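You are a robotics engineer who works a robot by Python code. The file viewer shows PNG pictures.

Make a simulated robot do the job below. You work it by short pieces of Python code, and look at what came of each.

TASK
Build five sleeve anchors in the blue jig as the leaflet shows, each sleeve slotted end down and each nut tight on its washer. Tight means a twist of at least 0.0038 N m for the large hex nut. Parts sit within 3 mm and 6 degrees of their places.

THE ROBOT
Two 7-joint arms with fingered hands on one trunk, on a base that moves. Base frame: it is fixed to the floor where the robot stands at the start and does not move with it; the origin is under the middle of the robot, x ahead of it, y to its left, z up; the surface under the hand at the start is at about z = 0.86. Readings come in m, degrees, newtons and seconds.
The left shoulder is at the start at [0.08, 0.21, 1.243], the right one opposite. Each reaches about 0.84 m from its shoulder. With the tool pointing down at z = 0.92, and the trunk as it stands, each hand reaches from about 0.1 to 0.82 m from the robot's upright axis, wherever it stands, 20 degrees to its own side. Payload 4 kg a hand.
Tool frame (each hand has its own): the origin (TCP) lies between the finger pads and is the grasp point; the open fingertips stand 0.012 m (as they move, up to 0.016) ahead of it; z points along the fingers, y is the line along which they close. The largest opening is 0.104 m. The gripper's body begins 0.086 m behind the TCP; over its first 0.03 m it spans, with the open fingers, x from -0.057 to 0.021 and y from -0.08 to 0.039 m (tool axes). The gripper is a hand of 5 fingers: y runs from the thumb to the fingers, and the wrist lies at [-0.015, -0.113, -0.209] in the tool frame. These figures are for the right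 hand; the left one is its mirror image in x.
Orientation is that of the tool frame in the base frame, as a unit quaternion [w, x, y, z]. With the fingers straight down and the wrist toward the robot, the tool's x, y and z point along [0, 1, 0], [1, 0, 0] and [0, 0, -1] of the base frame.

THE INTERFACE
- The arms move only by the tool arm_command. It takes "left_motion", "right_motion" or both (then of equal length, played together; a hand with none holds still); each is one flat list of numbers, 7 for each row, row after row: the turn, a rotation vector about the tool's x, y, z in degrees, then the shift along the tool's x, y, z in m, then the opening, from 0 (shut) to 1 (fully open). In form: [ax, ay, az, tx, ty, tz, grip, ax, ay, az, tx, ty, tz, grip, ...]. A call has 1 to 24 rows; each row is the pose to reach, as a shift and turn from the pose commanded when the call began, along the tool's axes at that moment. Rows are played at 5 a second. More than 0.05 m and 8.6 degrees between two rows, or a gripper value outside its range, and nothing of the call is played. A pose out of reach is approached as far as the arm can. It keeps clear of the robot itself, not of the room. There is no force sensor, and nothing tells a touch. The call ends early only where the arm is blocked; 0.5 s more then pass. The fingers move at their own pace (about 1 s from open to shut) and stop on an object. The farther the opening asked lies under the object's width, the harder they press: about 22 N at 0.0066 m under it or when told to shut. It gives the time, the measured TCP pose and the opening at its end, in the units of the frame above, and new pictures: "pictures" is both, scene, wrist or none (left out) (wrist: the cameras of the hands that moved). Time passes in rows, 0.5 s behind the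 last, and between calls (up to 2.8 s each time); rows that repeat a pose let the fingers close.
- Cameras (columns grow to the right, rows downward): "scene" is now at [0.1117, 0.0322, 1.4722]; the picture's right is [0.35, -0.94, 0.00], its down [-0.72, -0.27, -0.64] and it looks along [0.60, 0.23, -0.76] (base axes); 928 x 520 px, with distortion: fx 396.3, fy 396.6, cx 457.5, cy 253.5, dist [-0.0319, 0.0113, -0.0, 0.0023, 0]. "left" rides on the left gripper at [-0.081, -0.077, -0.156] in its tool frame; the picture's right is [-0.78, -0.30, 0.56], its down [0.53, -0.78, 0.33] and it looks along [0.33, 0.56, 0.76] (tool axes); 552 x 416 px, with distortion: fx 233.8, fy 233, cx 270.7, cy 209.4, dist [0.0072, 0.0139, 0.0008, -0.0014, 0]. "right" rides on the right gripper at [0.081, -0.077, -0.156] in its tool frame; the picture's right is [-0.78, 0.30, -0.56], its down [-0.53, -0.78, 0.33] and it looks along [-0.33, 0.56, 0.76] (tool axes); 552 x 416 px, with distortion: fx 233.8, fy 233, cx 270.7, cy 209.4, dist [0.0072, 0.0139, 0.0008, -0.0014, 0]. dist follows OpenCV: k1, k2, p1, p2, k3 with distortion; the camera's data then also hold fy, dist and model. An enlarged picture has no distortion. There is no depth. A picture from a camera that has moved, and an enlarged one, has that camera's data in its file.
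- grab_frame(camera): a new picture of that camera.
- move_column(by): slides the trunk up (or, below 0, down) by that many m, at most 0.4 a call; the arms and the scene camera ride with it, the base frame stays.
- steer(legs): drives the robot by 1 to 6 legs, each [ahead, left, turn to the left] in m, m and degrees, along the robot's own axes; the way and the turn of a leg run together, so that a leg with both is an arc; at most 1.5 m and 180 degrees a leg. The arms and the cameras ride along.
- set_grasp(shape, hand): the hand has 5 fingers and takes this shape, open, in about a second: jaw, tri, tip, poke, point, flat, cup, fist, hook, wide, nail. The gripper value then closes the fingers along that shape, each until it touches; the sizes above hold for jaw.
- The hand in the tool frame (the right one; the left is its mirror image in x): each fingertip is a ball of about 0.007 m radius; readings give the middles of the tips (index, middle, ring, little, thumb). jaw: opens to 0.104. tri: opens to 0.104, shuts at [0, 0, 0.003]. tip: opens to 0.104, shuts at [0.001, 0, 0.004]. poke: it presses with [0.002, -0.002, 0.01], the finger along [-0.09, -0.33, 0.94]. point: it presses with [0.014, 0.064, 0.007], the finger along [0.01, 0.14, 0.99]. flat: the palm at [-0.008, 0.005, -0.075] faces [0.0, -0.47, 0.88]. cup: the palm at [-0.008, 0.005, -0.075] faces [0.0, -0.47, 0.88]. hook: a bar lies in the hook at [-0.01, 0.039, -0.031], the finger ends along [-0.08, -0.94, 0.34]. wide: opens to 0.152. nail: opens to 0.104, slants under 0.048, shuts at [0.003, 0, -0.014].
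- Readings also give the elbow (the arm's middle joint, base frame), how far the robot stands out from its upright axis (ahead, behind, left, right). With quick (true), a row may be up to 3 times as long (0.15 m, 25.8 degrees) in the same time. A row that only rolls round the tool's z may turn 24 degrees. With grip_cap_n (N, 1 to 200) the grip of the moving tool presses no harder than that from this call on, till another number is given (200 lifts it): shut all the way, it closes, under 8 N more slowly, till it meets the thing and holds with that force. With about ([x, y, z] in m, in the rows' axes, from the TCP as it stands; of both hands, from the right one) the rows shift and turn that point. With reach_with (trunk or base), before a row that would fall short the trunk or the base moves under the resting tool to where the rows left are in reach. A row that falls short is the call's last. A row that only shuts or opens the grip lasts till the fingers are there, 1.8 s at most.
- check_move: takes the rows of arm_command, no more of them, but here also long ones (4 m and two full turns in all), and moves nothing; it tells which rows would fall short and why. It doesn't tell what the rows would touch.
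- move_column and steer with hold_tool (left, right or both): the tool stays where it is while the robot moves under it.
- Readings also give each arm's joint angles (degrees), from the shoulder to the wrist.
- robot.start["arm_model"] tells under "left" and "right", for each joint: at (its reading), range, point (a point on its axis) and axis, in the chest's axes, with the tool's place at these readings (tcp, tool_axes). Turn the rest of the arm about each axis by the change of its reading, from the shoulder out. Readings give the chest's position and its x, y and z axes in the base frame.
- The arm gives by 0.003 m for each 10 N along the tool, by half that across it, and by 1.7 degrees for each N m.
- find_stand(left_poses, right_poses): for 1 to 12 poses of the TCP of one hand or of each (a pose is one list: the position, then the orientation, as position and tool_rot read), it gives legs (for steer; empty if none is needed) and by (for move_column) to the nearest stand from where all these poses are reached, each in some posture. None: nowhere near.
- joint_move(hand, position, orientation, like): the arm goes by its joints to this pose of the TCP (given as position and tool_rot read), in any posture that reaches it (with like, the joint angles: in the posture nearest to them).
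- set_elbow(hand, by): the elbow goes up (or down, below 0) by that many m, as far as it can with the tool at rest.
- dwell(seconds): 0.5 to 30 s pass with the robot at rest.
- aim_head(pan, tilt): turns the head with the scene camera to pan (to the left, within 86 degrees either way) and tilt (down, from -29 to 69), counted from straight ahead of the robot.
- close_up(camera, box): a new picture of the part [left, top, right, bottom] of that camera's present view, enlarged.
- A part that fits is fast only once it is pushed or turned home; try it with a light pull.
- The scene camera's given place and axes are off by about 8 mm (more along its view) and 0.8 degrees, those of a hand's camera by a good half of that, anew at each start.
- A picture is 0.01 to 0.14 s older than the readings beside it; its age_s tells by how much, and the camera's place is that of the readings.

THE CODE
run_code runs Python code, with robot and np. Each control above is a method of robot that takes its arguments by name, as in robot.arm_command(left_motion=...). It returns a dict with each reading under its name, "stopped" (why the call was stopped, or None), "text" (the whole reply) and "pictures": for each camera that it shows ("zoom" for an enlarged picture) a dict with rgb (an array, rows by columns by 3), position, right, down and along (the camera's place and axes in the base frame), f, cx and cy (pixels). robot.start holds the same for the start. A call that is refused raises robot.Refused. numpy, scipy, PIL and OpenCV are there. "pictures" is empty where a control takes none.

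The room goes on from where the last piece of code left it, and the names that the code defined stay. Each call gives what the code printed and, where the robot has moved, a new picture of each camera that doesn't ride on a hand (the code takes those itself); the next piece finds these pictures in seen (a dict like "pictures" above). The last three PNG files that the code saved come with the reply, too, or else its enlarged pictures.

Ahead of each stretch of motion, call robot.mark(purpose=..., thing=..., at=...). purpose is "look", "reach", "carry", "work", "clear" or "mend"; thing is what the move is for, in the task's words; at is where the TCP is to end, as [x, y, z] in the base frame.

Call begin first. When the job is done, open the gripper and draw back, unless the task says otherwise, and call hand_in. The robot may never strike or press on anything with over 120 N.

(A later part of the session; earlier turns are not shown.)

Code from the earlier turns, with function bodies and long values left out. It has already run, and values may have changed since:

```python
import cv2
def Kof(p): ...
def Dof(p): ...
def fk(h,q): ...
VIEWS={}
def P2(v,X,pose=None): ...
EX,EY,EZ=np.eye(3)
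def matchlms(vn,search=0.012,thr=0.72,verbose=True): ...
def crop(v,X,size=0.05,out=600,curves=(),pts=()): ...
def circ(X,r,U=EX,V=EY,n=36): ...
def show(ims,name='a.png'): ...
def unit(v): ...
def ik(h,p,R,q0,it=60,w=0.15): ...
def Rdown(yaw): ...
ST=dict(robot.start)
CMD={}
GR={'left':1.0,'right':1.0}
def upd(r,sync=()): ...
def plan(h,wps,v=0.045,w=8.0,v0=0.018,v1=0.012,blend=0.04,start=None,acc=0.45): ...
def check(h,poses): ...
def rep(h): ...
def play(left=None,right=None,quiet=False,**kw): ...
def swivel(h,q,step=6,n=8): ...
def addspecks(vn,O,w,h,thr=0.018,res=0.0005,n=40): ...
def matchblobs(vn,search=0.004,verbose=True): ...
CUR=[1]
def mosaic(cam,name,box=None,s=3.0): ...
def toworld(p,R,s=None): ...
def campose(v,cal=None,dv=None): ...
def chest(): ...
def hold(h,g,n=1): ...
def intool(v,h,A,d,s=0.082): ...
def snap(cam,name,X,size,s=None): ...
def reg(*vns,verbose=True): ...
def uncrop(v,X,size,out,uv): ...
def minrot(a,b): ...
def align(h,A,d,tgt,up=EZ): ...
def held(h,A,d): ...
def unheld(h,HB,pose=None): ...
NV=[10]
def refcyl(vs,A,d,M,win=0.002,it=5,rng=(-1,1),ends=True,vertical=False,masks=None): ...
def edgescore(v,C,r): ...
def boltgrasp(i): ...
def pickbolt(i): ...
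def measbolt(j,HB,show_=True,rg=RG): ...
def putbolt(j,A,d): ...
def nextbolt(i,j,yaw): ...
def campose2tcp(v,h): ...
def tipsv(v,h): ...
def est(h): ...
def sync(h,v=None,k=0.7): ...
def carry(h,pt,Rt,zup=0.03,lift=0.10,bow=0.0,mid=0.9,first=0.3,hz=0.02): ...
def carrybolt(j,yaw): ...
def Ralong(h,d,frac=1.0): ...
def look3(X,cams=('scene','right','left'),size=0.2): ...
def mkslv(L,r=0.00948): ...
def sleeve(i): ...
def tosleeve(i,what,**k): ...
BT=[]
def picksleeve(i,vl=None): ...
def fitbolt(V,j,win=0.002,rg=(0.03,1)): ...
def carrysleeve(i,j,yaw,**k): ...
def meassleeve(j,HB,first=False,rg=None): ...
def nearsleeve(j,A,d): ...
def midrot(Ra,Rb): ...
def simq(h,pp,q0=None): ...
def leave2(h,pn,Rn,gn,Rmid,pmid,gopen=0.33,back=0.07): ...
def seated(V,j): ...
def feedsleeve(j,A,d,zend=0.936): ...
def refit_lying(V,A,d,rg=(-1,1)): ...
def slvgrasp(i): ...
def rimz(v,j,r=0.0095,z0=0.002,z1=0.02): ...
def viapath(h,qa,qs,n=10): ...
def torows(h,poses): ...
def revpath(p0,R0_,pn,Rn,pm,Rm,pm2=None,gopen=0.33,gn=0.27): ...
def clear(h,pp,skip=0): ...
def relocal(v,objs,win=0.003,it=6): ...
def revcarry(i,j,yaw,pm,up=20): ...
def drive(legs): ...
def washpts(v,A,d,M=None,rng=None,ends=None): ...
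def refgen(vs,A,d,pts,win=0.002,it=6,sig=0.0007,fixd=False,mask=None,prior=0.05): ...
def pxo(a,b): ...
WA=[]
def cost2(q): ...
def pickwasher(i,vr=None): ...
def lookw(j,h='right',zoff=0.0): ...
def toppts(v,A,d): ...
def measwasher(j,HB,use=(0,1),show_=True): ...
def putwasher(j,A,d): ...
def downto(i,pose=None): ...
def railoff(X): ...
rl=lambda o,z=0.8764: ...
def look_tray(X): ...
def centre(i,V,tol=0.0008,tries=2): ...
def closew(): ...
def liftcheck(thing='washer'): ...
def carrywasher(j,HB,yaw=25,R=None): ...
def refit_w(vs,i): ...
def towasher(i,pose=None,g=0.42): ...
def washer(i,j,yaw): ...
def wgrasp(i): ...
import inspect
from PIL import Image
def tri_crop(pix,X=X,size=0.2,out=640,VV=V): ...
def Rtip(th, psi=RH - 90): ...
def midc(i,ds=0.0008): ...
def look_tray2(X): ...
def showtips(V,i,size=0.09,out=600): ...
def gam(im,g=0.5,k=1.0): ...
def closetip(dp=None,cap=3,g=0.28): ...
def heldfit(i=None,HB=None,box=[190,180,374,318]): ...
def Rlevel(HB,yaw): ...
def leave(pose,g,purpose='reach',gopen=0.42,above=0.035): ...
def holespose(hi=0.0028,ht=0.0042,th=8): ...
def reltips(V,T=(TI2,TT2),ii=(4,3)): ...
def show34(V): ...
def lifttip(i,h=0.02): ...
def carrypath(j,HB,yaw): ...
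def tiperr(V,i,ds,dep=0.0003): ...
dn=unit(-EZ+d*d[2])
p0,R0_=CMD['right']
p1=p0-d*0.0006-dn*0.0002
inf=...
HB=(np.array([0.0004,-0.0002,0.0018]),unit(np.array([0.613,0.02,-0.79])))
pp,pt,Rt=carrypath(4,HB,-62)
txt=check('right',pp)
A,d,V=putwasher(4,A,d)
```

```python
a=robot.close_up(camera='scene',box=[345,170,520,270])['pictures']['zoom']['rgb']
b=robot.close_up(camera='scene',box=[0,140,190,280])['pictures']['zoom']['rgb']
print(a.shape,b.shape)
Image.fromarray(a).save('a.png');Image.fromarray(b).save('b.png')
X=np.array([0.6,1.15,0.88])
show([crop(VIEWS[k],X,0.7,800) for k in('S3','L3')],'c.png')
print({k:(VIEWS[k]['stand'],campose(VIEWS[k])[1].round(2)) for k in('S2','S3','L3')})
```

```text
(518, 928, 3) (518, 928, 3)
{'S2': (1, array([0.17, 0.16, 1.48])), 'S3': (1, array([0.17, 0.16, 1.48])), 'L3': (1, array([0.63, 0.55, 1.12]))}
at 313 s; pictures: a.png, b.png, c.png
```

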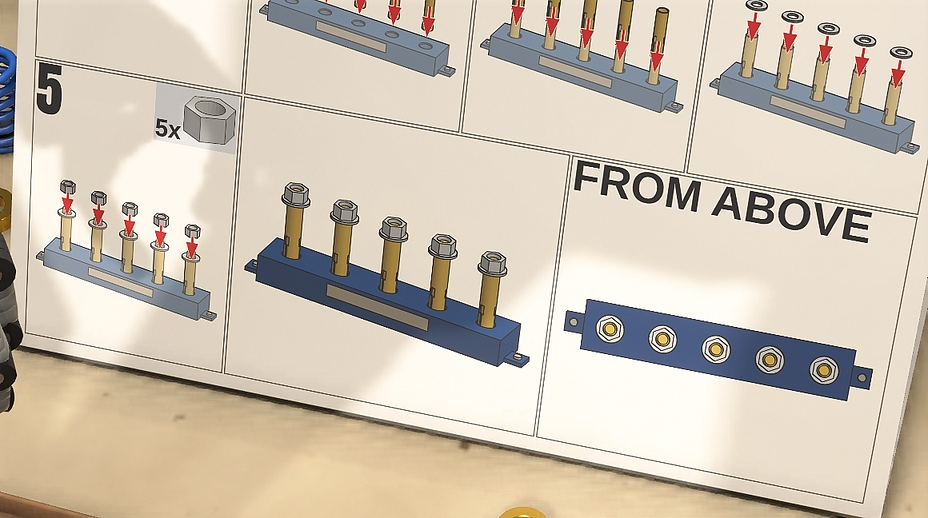

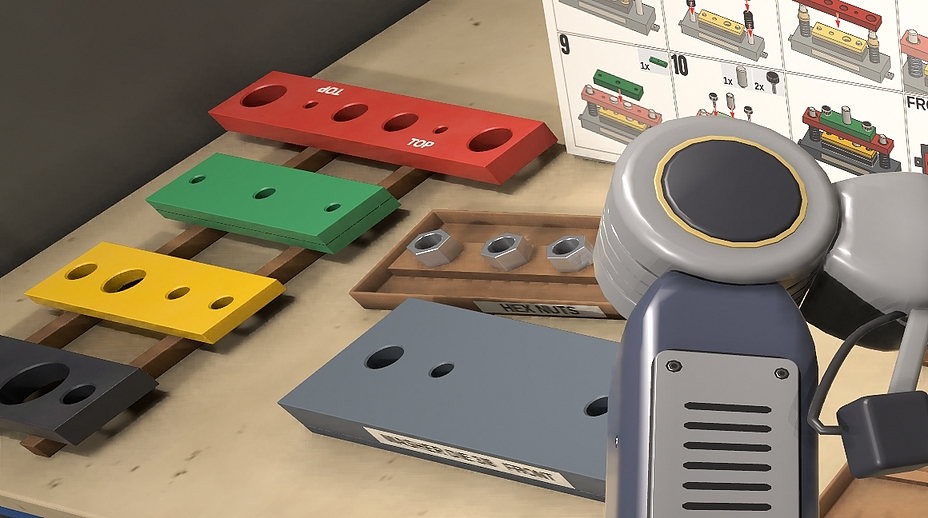

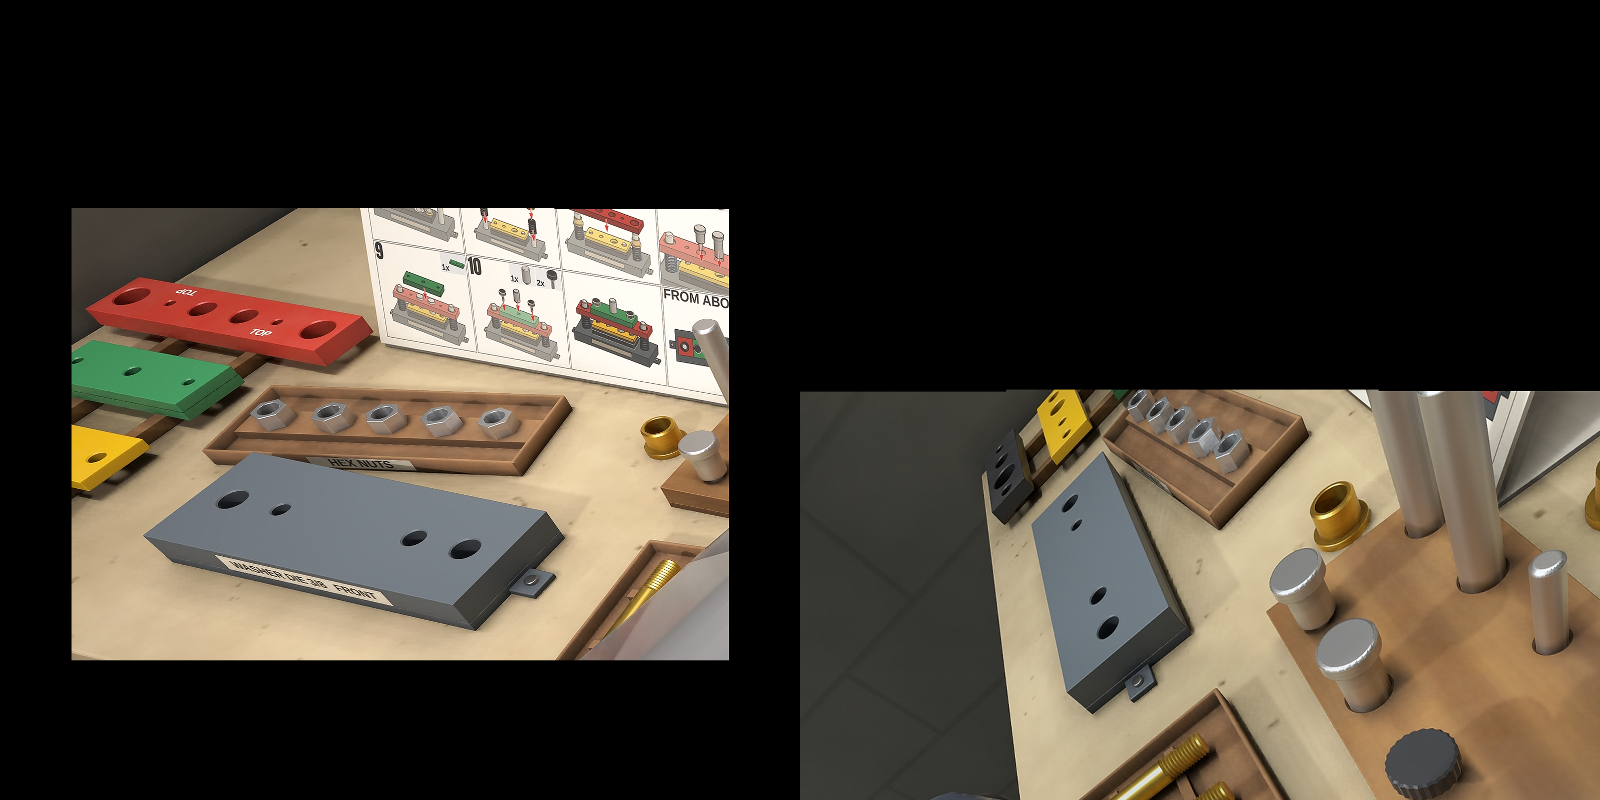

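```python
X=np.array([0.6,1.15,0.88])
pS=[(497,416),(438,414),(383,412),(329,411),(268,408)];pL=[(1229,440),(1201,429),(1178,414),(1158,404),(1138,396)]
NU=[tri_crop([a,(b[0]-800,b[1])],X,0.7,800,[VIEWS['S3'],VIEWS['L3']]) for a,b in zip(pS,pL)];print(np.round(NU,4))
for k in ST:
    if not k.startswith(('left_','right_')) and k not in('pictures','text'): print(k,ST[k])
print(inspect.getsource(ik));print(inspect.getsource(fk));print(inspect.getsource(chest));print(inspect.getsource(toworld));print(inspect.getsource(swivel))
```

```text
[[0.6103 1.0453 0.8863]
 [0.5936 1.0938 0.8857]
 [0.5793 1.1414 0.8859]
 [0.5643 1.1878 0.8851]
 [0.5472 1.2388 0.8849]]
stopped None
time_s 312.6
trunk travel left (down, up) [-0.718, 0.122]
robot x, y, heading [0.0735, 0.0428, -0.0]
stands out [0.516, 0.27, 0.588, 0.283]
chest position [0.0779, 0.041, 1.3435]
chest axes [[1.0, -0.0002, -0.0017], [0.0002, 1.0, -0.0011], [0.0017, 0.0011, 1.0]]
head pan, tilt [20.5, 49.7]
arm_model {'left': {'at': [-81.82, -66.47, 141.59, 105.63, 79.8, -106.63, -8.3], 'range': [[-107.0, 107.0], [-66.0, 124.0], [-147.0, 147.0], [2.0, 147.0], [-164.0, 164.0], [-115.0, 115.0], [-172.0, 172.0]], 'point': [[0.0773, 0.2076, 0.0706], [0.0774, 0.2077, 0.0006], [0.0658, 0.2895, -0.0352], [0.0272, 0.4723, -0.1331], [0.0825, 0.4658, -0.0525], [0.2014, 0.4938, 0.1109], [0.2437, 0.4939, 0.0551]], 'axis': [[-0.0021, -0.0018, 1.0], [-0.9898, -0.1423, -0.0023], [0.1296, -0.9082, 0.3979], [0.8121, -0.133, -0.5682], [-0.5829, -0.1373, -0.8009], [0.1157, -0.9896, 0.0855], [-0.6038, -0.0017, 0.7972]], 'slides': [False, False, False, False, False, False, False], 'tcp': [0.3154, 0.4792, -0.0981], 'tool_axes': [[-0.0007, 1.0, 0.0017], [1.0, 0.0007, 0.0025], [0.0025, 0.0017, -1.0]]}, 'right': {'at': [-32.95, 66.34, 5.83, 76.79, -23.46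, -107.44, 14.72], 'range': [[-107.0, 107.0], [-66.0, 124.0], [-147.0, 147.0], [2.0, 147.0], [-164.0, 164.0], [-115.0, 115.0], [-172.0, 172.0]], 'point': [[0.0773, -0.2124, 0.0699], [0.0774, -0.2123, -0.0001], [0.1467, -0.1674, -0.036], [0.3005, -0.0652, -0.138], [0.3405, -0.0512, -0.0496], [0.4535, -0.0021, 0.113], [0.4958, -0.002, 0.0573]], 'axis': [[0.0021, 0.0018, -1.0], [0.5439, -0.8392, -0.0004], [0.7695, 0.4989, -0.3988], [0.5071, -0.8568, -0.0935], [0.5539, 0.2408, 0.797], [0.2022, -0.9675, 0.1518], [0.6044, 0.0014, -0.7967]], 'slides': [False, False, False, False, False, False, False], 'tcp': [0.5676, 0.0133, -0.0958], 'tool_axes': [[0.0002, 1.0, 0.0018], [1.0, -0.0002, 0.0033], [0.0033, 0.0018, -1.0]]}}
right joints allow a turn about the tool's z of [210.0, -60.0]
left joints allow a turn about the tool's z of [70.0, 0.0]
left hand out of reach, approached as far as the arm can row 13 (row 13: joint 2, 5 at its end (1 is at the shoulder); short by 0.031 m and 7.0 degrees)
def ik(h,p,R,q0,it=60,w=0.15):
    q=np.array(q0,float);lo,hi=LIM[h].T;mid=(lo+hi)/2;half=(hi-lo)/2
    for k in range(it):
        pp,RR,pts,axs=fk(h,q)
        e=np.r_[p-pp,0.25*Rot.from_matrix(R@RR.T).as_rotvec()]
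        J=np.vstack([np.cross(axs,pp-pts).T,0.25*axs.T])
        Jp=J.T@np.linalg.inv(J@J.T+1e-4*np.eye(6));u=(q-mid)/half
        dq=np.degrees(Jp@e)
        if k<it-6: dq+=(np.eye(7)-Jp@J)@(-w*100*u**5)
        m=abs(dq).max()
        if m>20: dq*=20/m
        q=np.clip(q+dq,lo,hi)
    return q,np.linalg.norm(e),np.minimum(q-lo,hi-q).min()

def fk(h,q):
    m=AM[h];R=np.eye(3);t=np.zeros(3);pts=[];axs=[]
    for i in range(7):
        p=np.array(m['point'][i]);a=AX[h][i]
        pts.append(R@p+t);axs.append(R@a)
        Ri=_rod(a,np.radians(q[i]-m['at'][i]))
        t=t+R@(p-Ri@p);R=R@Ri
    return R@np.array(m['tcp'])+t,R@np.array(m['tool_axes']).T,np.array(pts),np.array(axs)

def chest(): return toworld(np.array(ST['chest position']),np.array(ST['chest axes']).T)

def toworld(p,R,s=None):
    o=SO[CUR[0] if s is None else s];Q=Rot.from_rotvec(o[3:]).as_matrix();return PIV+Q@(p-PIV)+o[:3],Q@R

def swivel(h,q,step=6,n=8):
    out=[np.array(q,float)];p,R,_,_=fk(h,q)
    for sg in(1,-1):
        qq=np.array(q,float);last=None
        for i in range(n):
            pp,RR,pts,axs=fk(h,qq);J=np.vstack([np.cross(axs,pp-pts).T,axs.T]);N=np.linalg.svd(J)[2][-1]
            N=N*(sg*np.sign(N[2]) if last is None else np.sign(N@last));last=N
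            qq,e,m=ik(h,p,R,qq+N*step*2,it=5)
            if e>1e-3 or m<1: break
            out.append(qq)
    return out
at 313 s; pictures: none, as the robot has not moved
```

```python
def yawrange(P,h='right',marg=6,verbose=False):
    q0=np.array([-10,30,-20,80,0,-90,20.]) if h=='right' else np.array([10,30,20,80,0,-90,-20.])
    q0,e,m=ik(h,P,Rdown(20 if h=='right' else -20),q0,it=40,w=0.05);res=[];log=[]
    if e>1e-3: return None
    for sg in(-1,1):
        q=q0.copy();y0=20 if h=='right' else -20;last=y0
        for k in range(1,30):
            y=y0+sg*10*k;q,e,m=ik(h,P,Rdown(y),q,it=10,w=0.05)
            m=min(m,q[3]-15)
            if e>1e-3 or m<marg: break
            last=y;log.append((y,q.round()))
        res.append(last)
    if verbose:
        for y,q in sorted(log,key=lambda x:x[0])[::2]: print(y,q)
    return res
for dz in(-0.36,-0.42,-0.47):
    print('dz',dz)
    for dx in(0.34,0.38,0.42,0.47):
        print(dx,[ (dy,yawrange(np.array([dx,dy,dz]))) for dy in(0.1,0,-0.1,-0.2,-0.3)])
yawrange(np.array([0.42,-0.1,-0.42]),verbose=True)
```

```text
dz -0.36
0.34 [(0.1, [-10, 180]), (0, [-20, 110]), (-0.1, [-40, 80]), (-0.2, [-60, 60]), (-0.3, [-80, 40])]
0.38 [(0.1, [-20, 180]), (0, [-20, 130]), (-0.1, [-40, 90]), (-0.2, [-60, 60]), (-0.3, [-80, 40])]
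0.42 [(0.1, [-30, 180]), (0, [-30, 140]), (-0.1, [-40, 100]), (-0.2, [-60, 70]), (-0.3, [-80, 50])]
0.47 [(0.1, [-50, 140]), (0, [-40, 150]), (-0.1, [-50, 120]), (-0.2, [-60, 90]), (-0.3, [-80, 70])]
dz -0.42
0.34 [(0.1, [-30, 200]), (0, [-30, 130]), (-0.1, [-50, 100]), (-0.2, [-120, 80]), (-0.3, [-90, 60])]
0.38 [(0.1, [-40, 190]), (0, [-40, 150]), (-0.1, [-50, 110]), (-0.2, [-70, 80]), (-0.3, [-90, 60])]
0.42 [(0.1, [-60, 160]), (0, [-50, 170]), (-0.1, [-60, 120]), (-0.2, [-70, 90]), (-0.3, [-90, 70])]
0.47 [(0.1, [-70, 130]), (0, [-70, 160]), (-0.1, [-70, 150]), (-0.2, [-80, 120]), (-0.3, [-100, 100])]
dz -0.47
0.34 [(0.1, [-50, 210]), (0, [-50, 150]), (-0.1, [-120, 120]), (-0.2, [-120, 90]), (-0.3, [-100, 70])]
0.38 [(0.1, [-90, 170]), (0, [-60, 200]), (-0.1, [-60, 120]), (-0.2, [-80, 100]), (-0.3, [-100, 80])]
0.42 [(0.1, [-70, 140]), (0, [-70, 200]), (-0.1, [-70, 150]), (-0.2, [-90, 110]), (-0.3, [-110, 100])]
0.47 [(0.1, [-60, 120]), (0, [-100, 140]), (-0.1, [-90, 170]), (-0.2, [-100, 180]), (-0.3, [-130, 160])]
-60 [ -12.   15.  -30.   89.  -30. -108.   93.]
-40 [ -6.   7. -32.  97. -32. -94.  73.]
-20 [ -1.   0. -29. 103. -28. -79.  50.]
0 [  2.  -4. -24. 107. -15. -69.  22.]
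30 [  7.  -3. -16. 106.  13. -69. -22.]
50 [  9.   3. -13. 101.  27. -78. -46.]
70 [ 11.  10. -13.  94.  36. -88. -65.]
90 [ 12.  17. -15.  85.  42. -97. -80.]
110 [  13.   25.  -21.   76.   46. -105.  -94.]
at 313 s; pictures: none, as the robot has not moved
```

```python
for k in('S0','S1','S2'):
    v=VIEWS[k];print(k,v['rgb'].shape,campose(v)[0][:,2].round(2))
v=VIEWS['S2'];im=v['rgb'].copy()
U=np.array([np.cos(np.radians(6.9)),np.sin(np.radians(6.9)),0]);Wd=np.cross(EZ,U);B0=BT[2]*[1,1,0]-0.45*U
for dx in(-0.3,0.3):
    for w in np.arange(0,1.5,0.05):
        Xw=B0+U*dx+Wd*w
        if ((Xw-campose(v)[1])@campose(v)[0])[2]>0.1:
            p=P2(v,Xw);cv2.circle(im,(int(p[0]),int(p[1])),6,(255,0,0),-1)
Image.fromarray(cv2.resize(im,None,fx=1400/im.shape[1],fy=1400/im.shape[1],interpolation=cv2.INTER_AREA)).save('a.png')
Image.fromarray(robot.grab_frame(camera='left')['pictures']['left']['rgb']).save('b.png')
```

```text
S0 (2047, 3682, 3) [ 0.61  0.24 -0.76]
S1 (1271, 2033, 3) [ 0.61  0.24 -0.76]
S2 (1850, 4242, 3) [ 0.61  0.24 -0.76]
at 313 s; pictures: a.png, b.png
```

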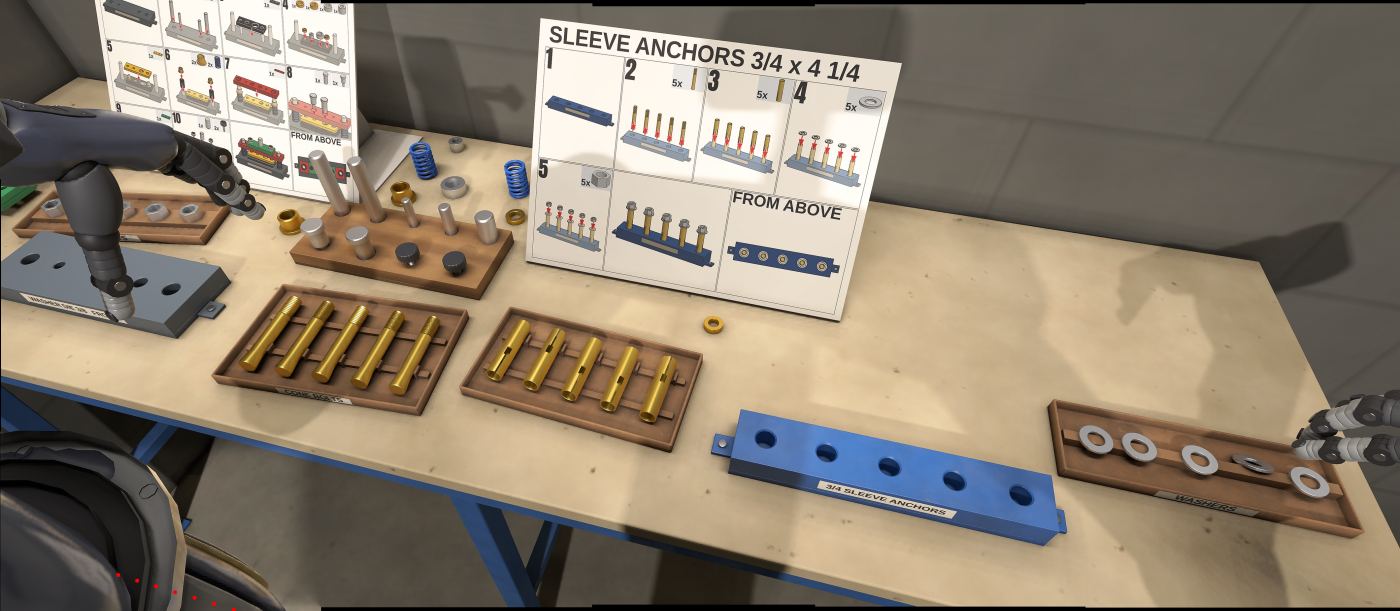

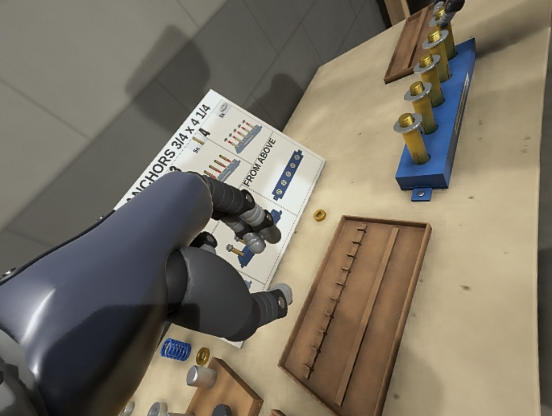

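```python
p0=CMD['right'][0]
robot.mark(purpose='clear',thing='washer',at=list(p0+[0,0,0.07]))
play(right=hold('right',0.38),quiet=True)
r=upd(robot.move_column(by=0.07));print(r['stopped'],ST['chest position'])
for h in('left','right'): CMD[h]=est(h);rep(h)
NV[0]+=1;n=NV[0]
vs=mosaic('scene',f'S{n}',[400,270,680,410],5.5);reg(vs['name'],verbose=False)
show([crop(vs,BT[2],0.33,1000)[300:750]],'b.png')
robot.mark(purpose='look',thing='hex nuts',at=list(CMD['right'][0]))
r=upd(robot.aim_head(pan=70,tilt=42))
Image.fromarray(r['pictures']['scene']['rgb']).save('a.png')
```

```text
None [0.0778, 0.0416, 1.413]
left t 315.3 p [0.5291 0.4425 1.129 ] off mm [0.1 0.5 0.1] deg [-0.02  0.08 -0.02] grip 0.0296 q [76.9, 37.3, -38.7, 83.1, 77.0, -92.4, -64.8]
right t 315.3 p [ 0.5692 -0.0578  1.0389] off mm [ 0.2 -1.7  0.4] deg [0.07 0.01 0.  ] grip 0.0408 q [-6.6, 2.5, -26.7, 100.2, -41.8, -74.6, 109.7]
at 317 s; pictures: scene, b.png, a.png
```

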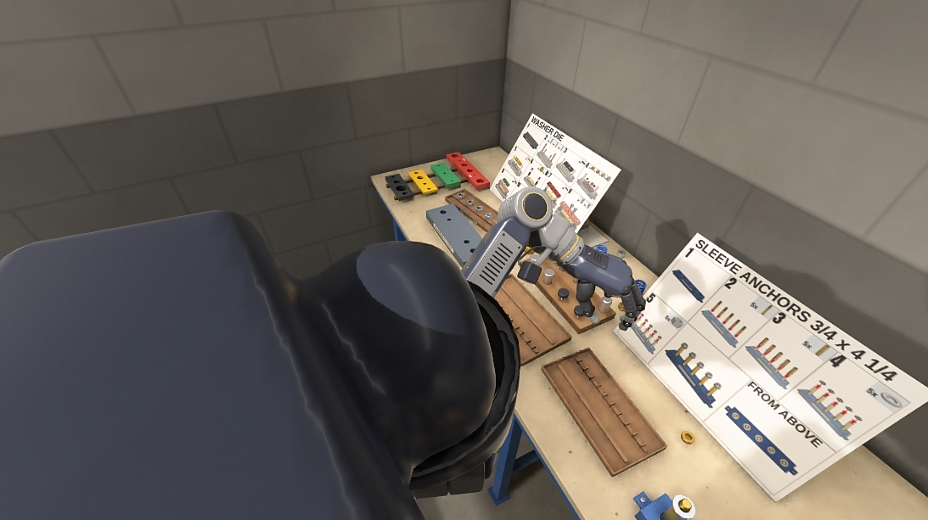

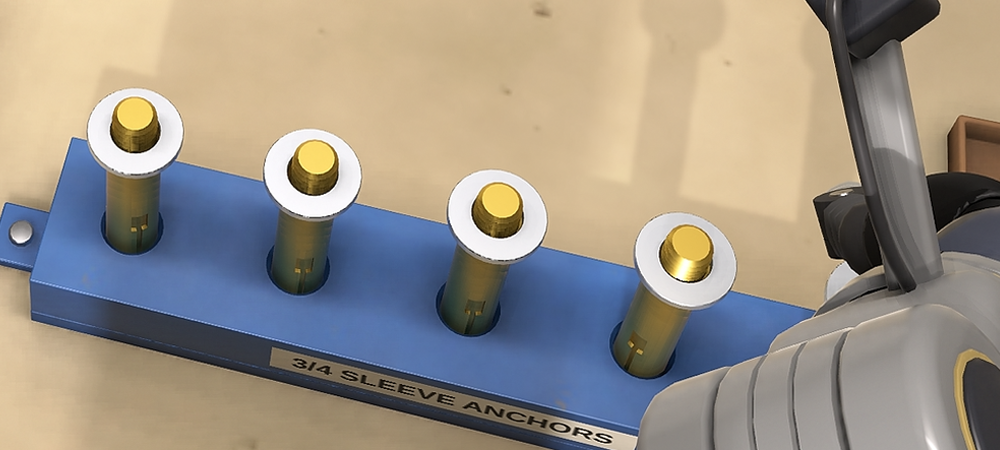

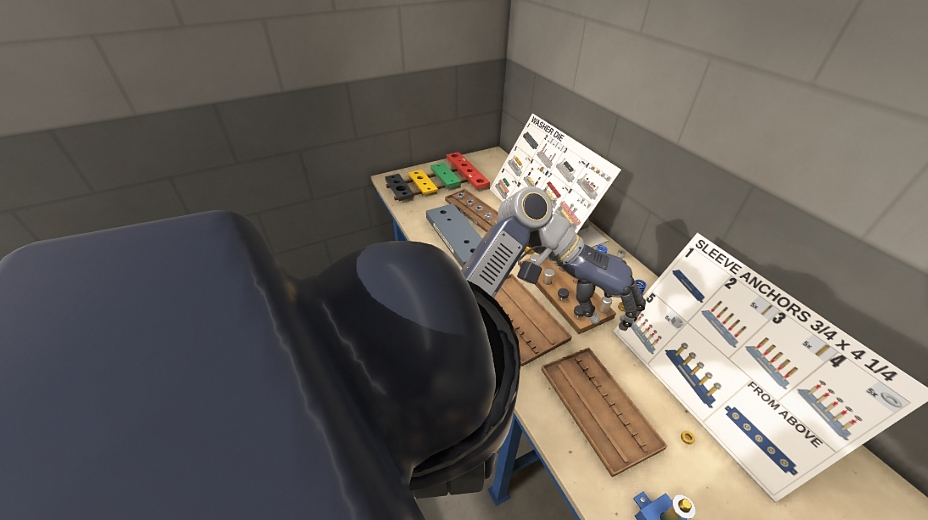

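```python
b=robot.grab_frame(camera='scene')['pictures']['scene'];v=dict(b);v['cam']='scene';v['stand']=CUR[0];Rc,tc=campose(v)
def rayraw(uv):
    q=cv2.undistortPoints(np.array([[uv]],float),Kof(b),Dof(b))[0,0];return Rc@np.r_[q,1]
def onz(uv,z): d=rayraw(uv);return tc+d*(z-tc[2])/d[2]
c1,c2=onz((371,177),0.86),onz((500,147),0.86);print(c1,c2,'leg',onz((500,503),0.0))
for off in(0.02,0.05,0.1):
    d=rayraw((503,100));s=((c2-tc)@U+off)/(d@U);print('corner',tc+d*s)
d=rayraw((398,235));print('left leg',tc+d*((c1-tc)@U+0.05)/(d@U))
for dx,dy,yaw in((0.64,-0.05,0),(0.64,-0.05,30),(0.64,-0.05,50),(0.62,-0.1,10),(0.62,-0.1,40),(0.62,0.0,30)):
    q,e,m=ik('right',np.array([dx,dy,0.885-1.413]),Rdown(yaw),np.array([-10,30,-20,80,0,-90,20.]),it=40,w=0.05);print(dx,dy,yaw,q.round(),round(e,4))
a=robot.close_up(camera='scene',box=[420,170,520,240])['pictures']['zoom']['rgb'];Image.fromarray(a).save('a.png')
```

```text
[0.2686 1.5036 0.86  ] [0.8443 1.5719 0.86  ] leg [0.4508 0.5184 0.    ]
corner [0.8598 1.6106 1.0497]
corner [0.8839 1.6608 1.0292]
corner [0.9241 1.7445 0.9951]
left leg [0.331  1.4042 0.6301]
0.64 -0.05 0 [-13.  42. -19.  29.  -9. -37.  36.] 0.0
0.64 -0.05 30 [ -6.  44. -19.  25.  31. -34. -26.] 0.0
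0.64 -0.05 50 [ -7.  55. -14.   5.  54. -38. -69.] 0.0
0.62 -0.1 10 [ -2.  33. -18.  43.   5. -38.   7.] 0.0
0.62 -0.1 40 [  3.  40. -18.  33.  41. -43. -49.] 0.0
0.62 0.0 30 [-11.  42. -21.  29.  24. -34. -14.] 0.0
at 317 s; pictures: a.png
```

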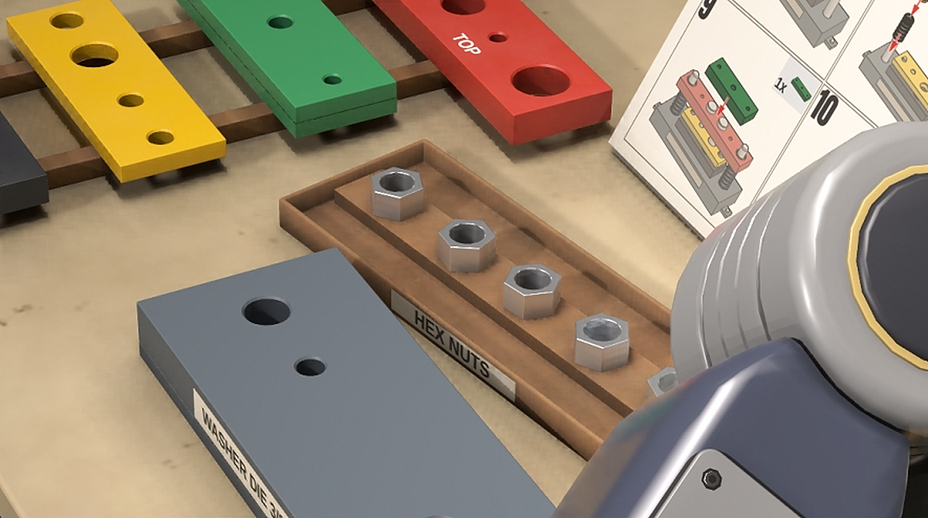

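```python
base=np.array([0.0735,0.043,0])
pr=base+[0.46,-0.13,1.07];pl=base+[0.44,0.26,1.07]
robot.mark(purpose='reach',thing='hex nuts',at=list(pr))
r=upd(robot.set_grasp(shape='tri',hand='right'));GR['right']=1.0
ppr=plan('right',[(pr,Rdown(25),0.36)],v=0.04,w=8);ppl=plan('left',[(pl,Rdown(-20),0.36)],v=0.016,w=3,v0=0.01,v1=0.01)
print(len(ppr),len(ppl),simq('right',ppr)[-1].round(),simq('left',ppl)[-1].round(),clear('right',ppr),clear('left',ppl))
print(check('right',ppr)[:40],check('left',ppl)[:40])
play(left=ppl,right=ppr,grip_cap_n=6)
r=upd(robot.aim_head(pan=8,tilt=55));print(ST['stands out'],ST['left_elbow'],ST['right_elbow'])
NV[0]+=1;n=NV[0]
V=[mosaic('right',f'R{n}',[0,0,552,416],3.0),mosaic('left',f'L{n}',[0,0,552,416],3.0),mosaic('scene',f'S{n}',[200,100,800,420],4.0)]
reg(*[v['name'] for v in V],verbose=True)
show([crop(v,BT[2],0.4,640,[circ(B,0.0066) for B in BT]) for v in V])
```

```text
14 10 [  8.  10. -13. 110.  13. -84. -16.] [ 71.  14. -55. 111.  31. -86. -27.] {'bolts': 0.028, 'leaf': 9.0, 'table': 0.176} {'bolts': 0.11, 'leaf': 0.268, 'table': 0.215}
every row is in reach
right fingertips a every row is in reach
left fingertips at
left t 322.0 p [0.514  0.301  1.0718] off mm [ 0.5 -2.   1.8] deg [-0.35 -0.1  -0.17] grip 0.0361 q [69.4, 13.3, -52.9, 111.4, 30.7, -86.2, -27.1]
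right t 322.0 p [ 0.5342 -0.0904  1.0703] off mm [ 0.7 -3.4  0.3] deg [-0.45  0.15  0.19] grip 0.037 q [7.2, 9.8, -12.4, 110.1, 13.4, -84.5, -16.6]
[0.522, 0.27, 0.363, 0.282] [0.162, 0.3091, 1.1165] [0.1855, -0.1793, 1.1134]
scene [ 5.9 -0.1 -4.1] [ 0.55 -0.46 -0.68] sd [0.2 0.2 0.2]
left [-0.1 -5.6 10.4] [ 0.29  0.3  -0.02] sd [0.1 0.1 0.2]
right [ 3.2  1.5 -4.8] [ 0.22 -0.65 -0.17] sd [0.1 0.1 0.2]
{'table': (0.8601, 0.0002), 'hole': (0.8942, 0.0002)} {0: ([-0.4, -0.1], -0.0), 2: ([-0.3, -0.2], 0.03)}
R157 28 med mm 0.06 dv [ 0.59  0.26 -0.4 ] [ 0.06  -0.011 -0.014]
L157 48 med mm 0.07 dv [ 0.21  1.02 -1.21] [-0.043  0.104  0.085]
S157 84 med mm 0.06 dv [0.01 0.05 0.11] [-0.     0.017 -0.015]
at 324 s; pictures: scene, a.png
```

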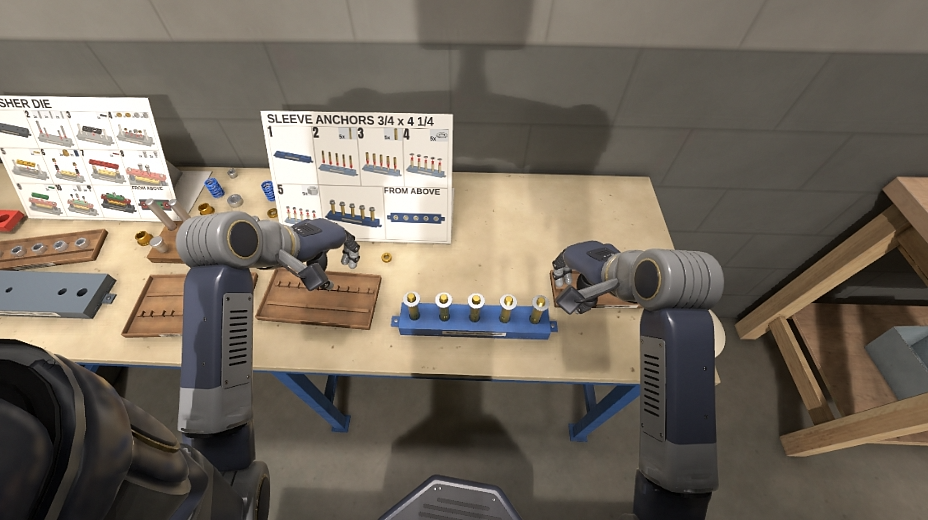

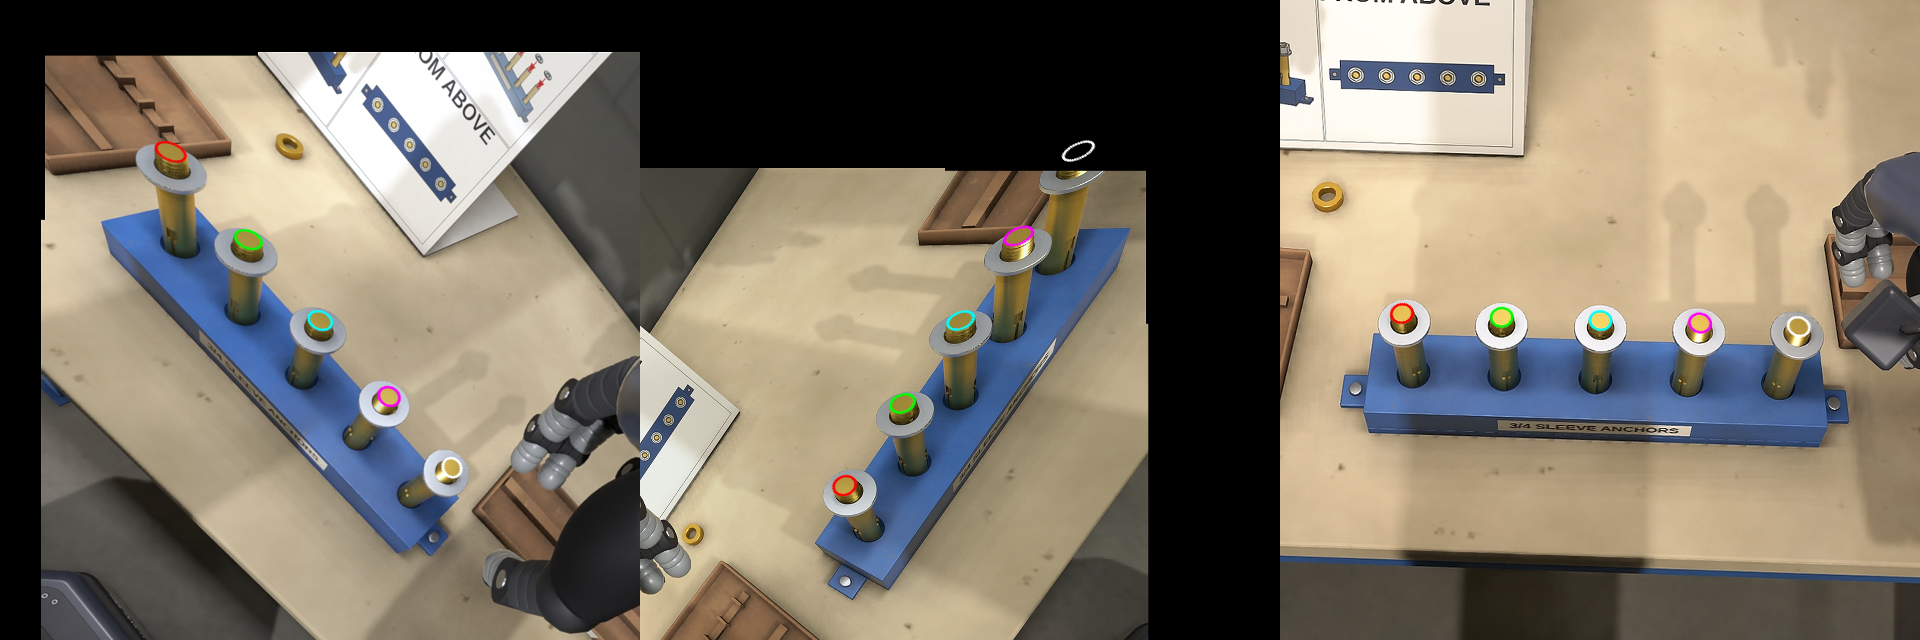

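```python
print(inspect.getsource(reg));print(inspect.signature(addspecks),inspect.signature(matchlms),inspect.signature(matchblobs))
robot.mark(purpose='reach',thing='hex nuts',at=list(CMD['right'][0]+[-0.034,0.957,0]))
r=drive([[-0.034,0.957,0]])
NV[0]+=1;n=NV[0]
V=[mosaic('right',f'R{n}',[0,0,552,416],3.0),mosaic('left',f'L{n}',[0,0,552,416],3.0),mosaic('scene',f'S{n}',[200,100,800,420],4.0)]
show([crop(v,NU[2],0.4,640,[circ(B,0.008) for B in NU]) for v in V])
```

```text
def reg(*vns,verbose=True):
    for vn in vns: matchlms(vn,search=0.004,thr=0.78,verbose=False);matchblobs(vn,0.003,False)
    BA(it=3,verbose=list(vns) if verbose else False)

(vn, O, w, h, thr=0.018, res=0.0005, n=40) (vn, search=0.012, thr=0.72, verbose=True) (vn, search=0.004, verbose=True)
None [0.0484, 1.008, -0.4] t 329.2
at 329 s; pictures: scene, a.png
```

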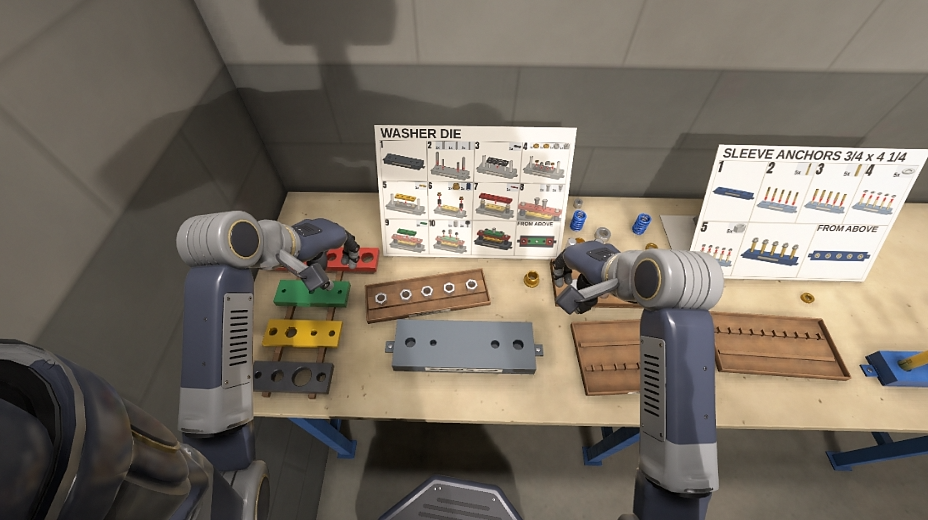

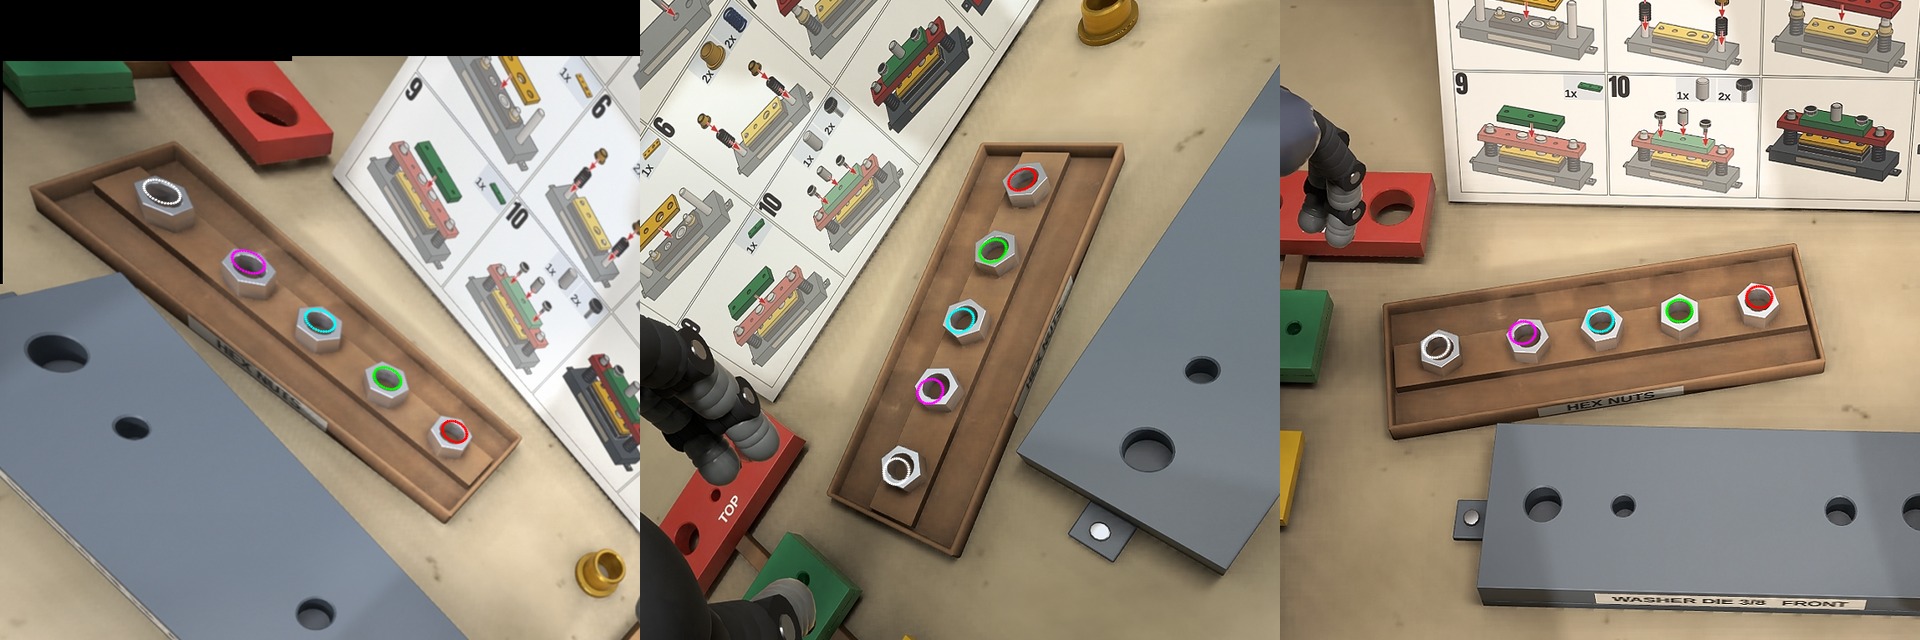

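```python
show([[crop(v,NU[i],0.05,330) for i in range(5)] for v in V])
```

```text
at 329 s; pictures: a.png
```

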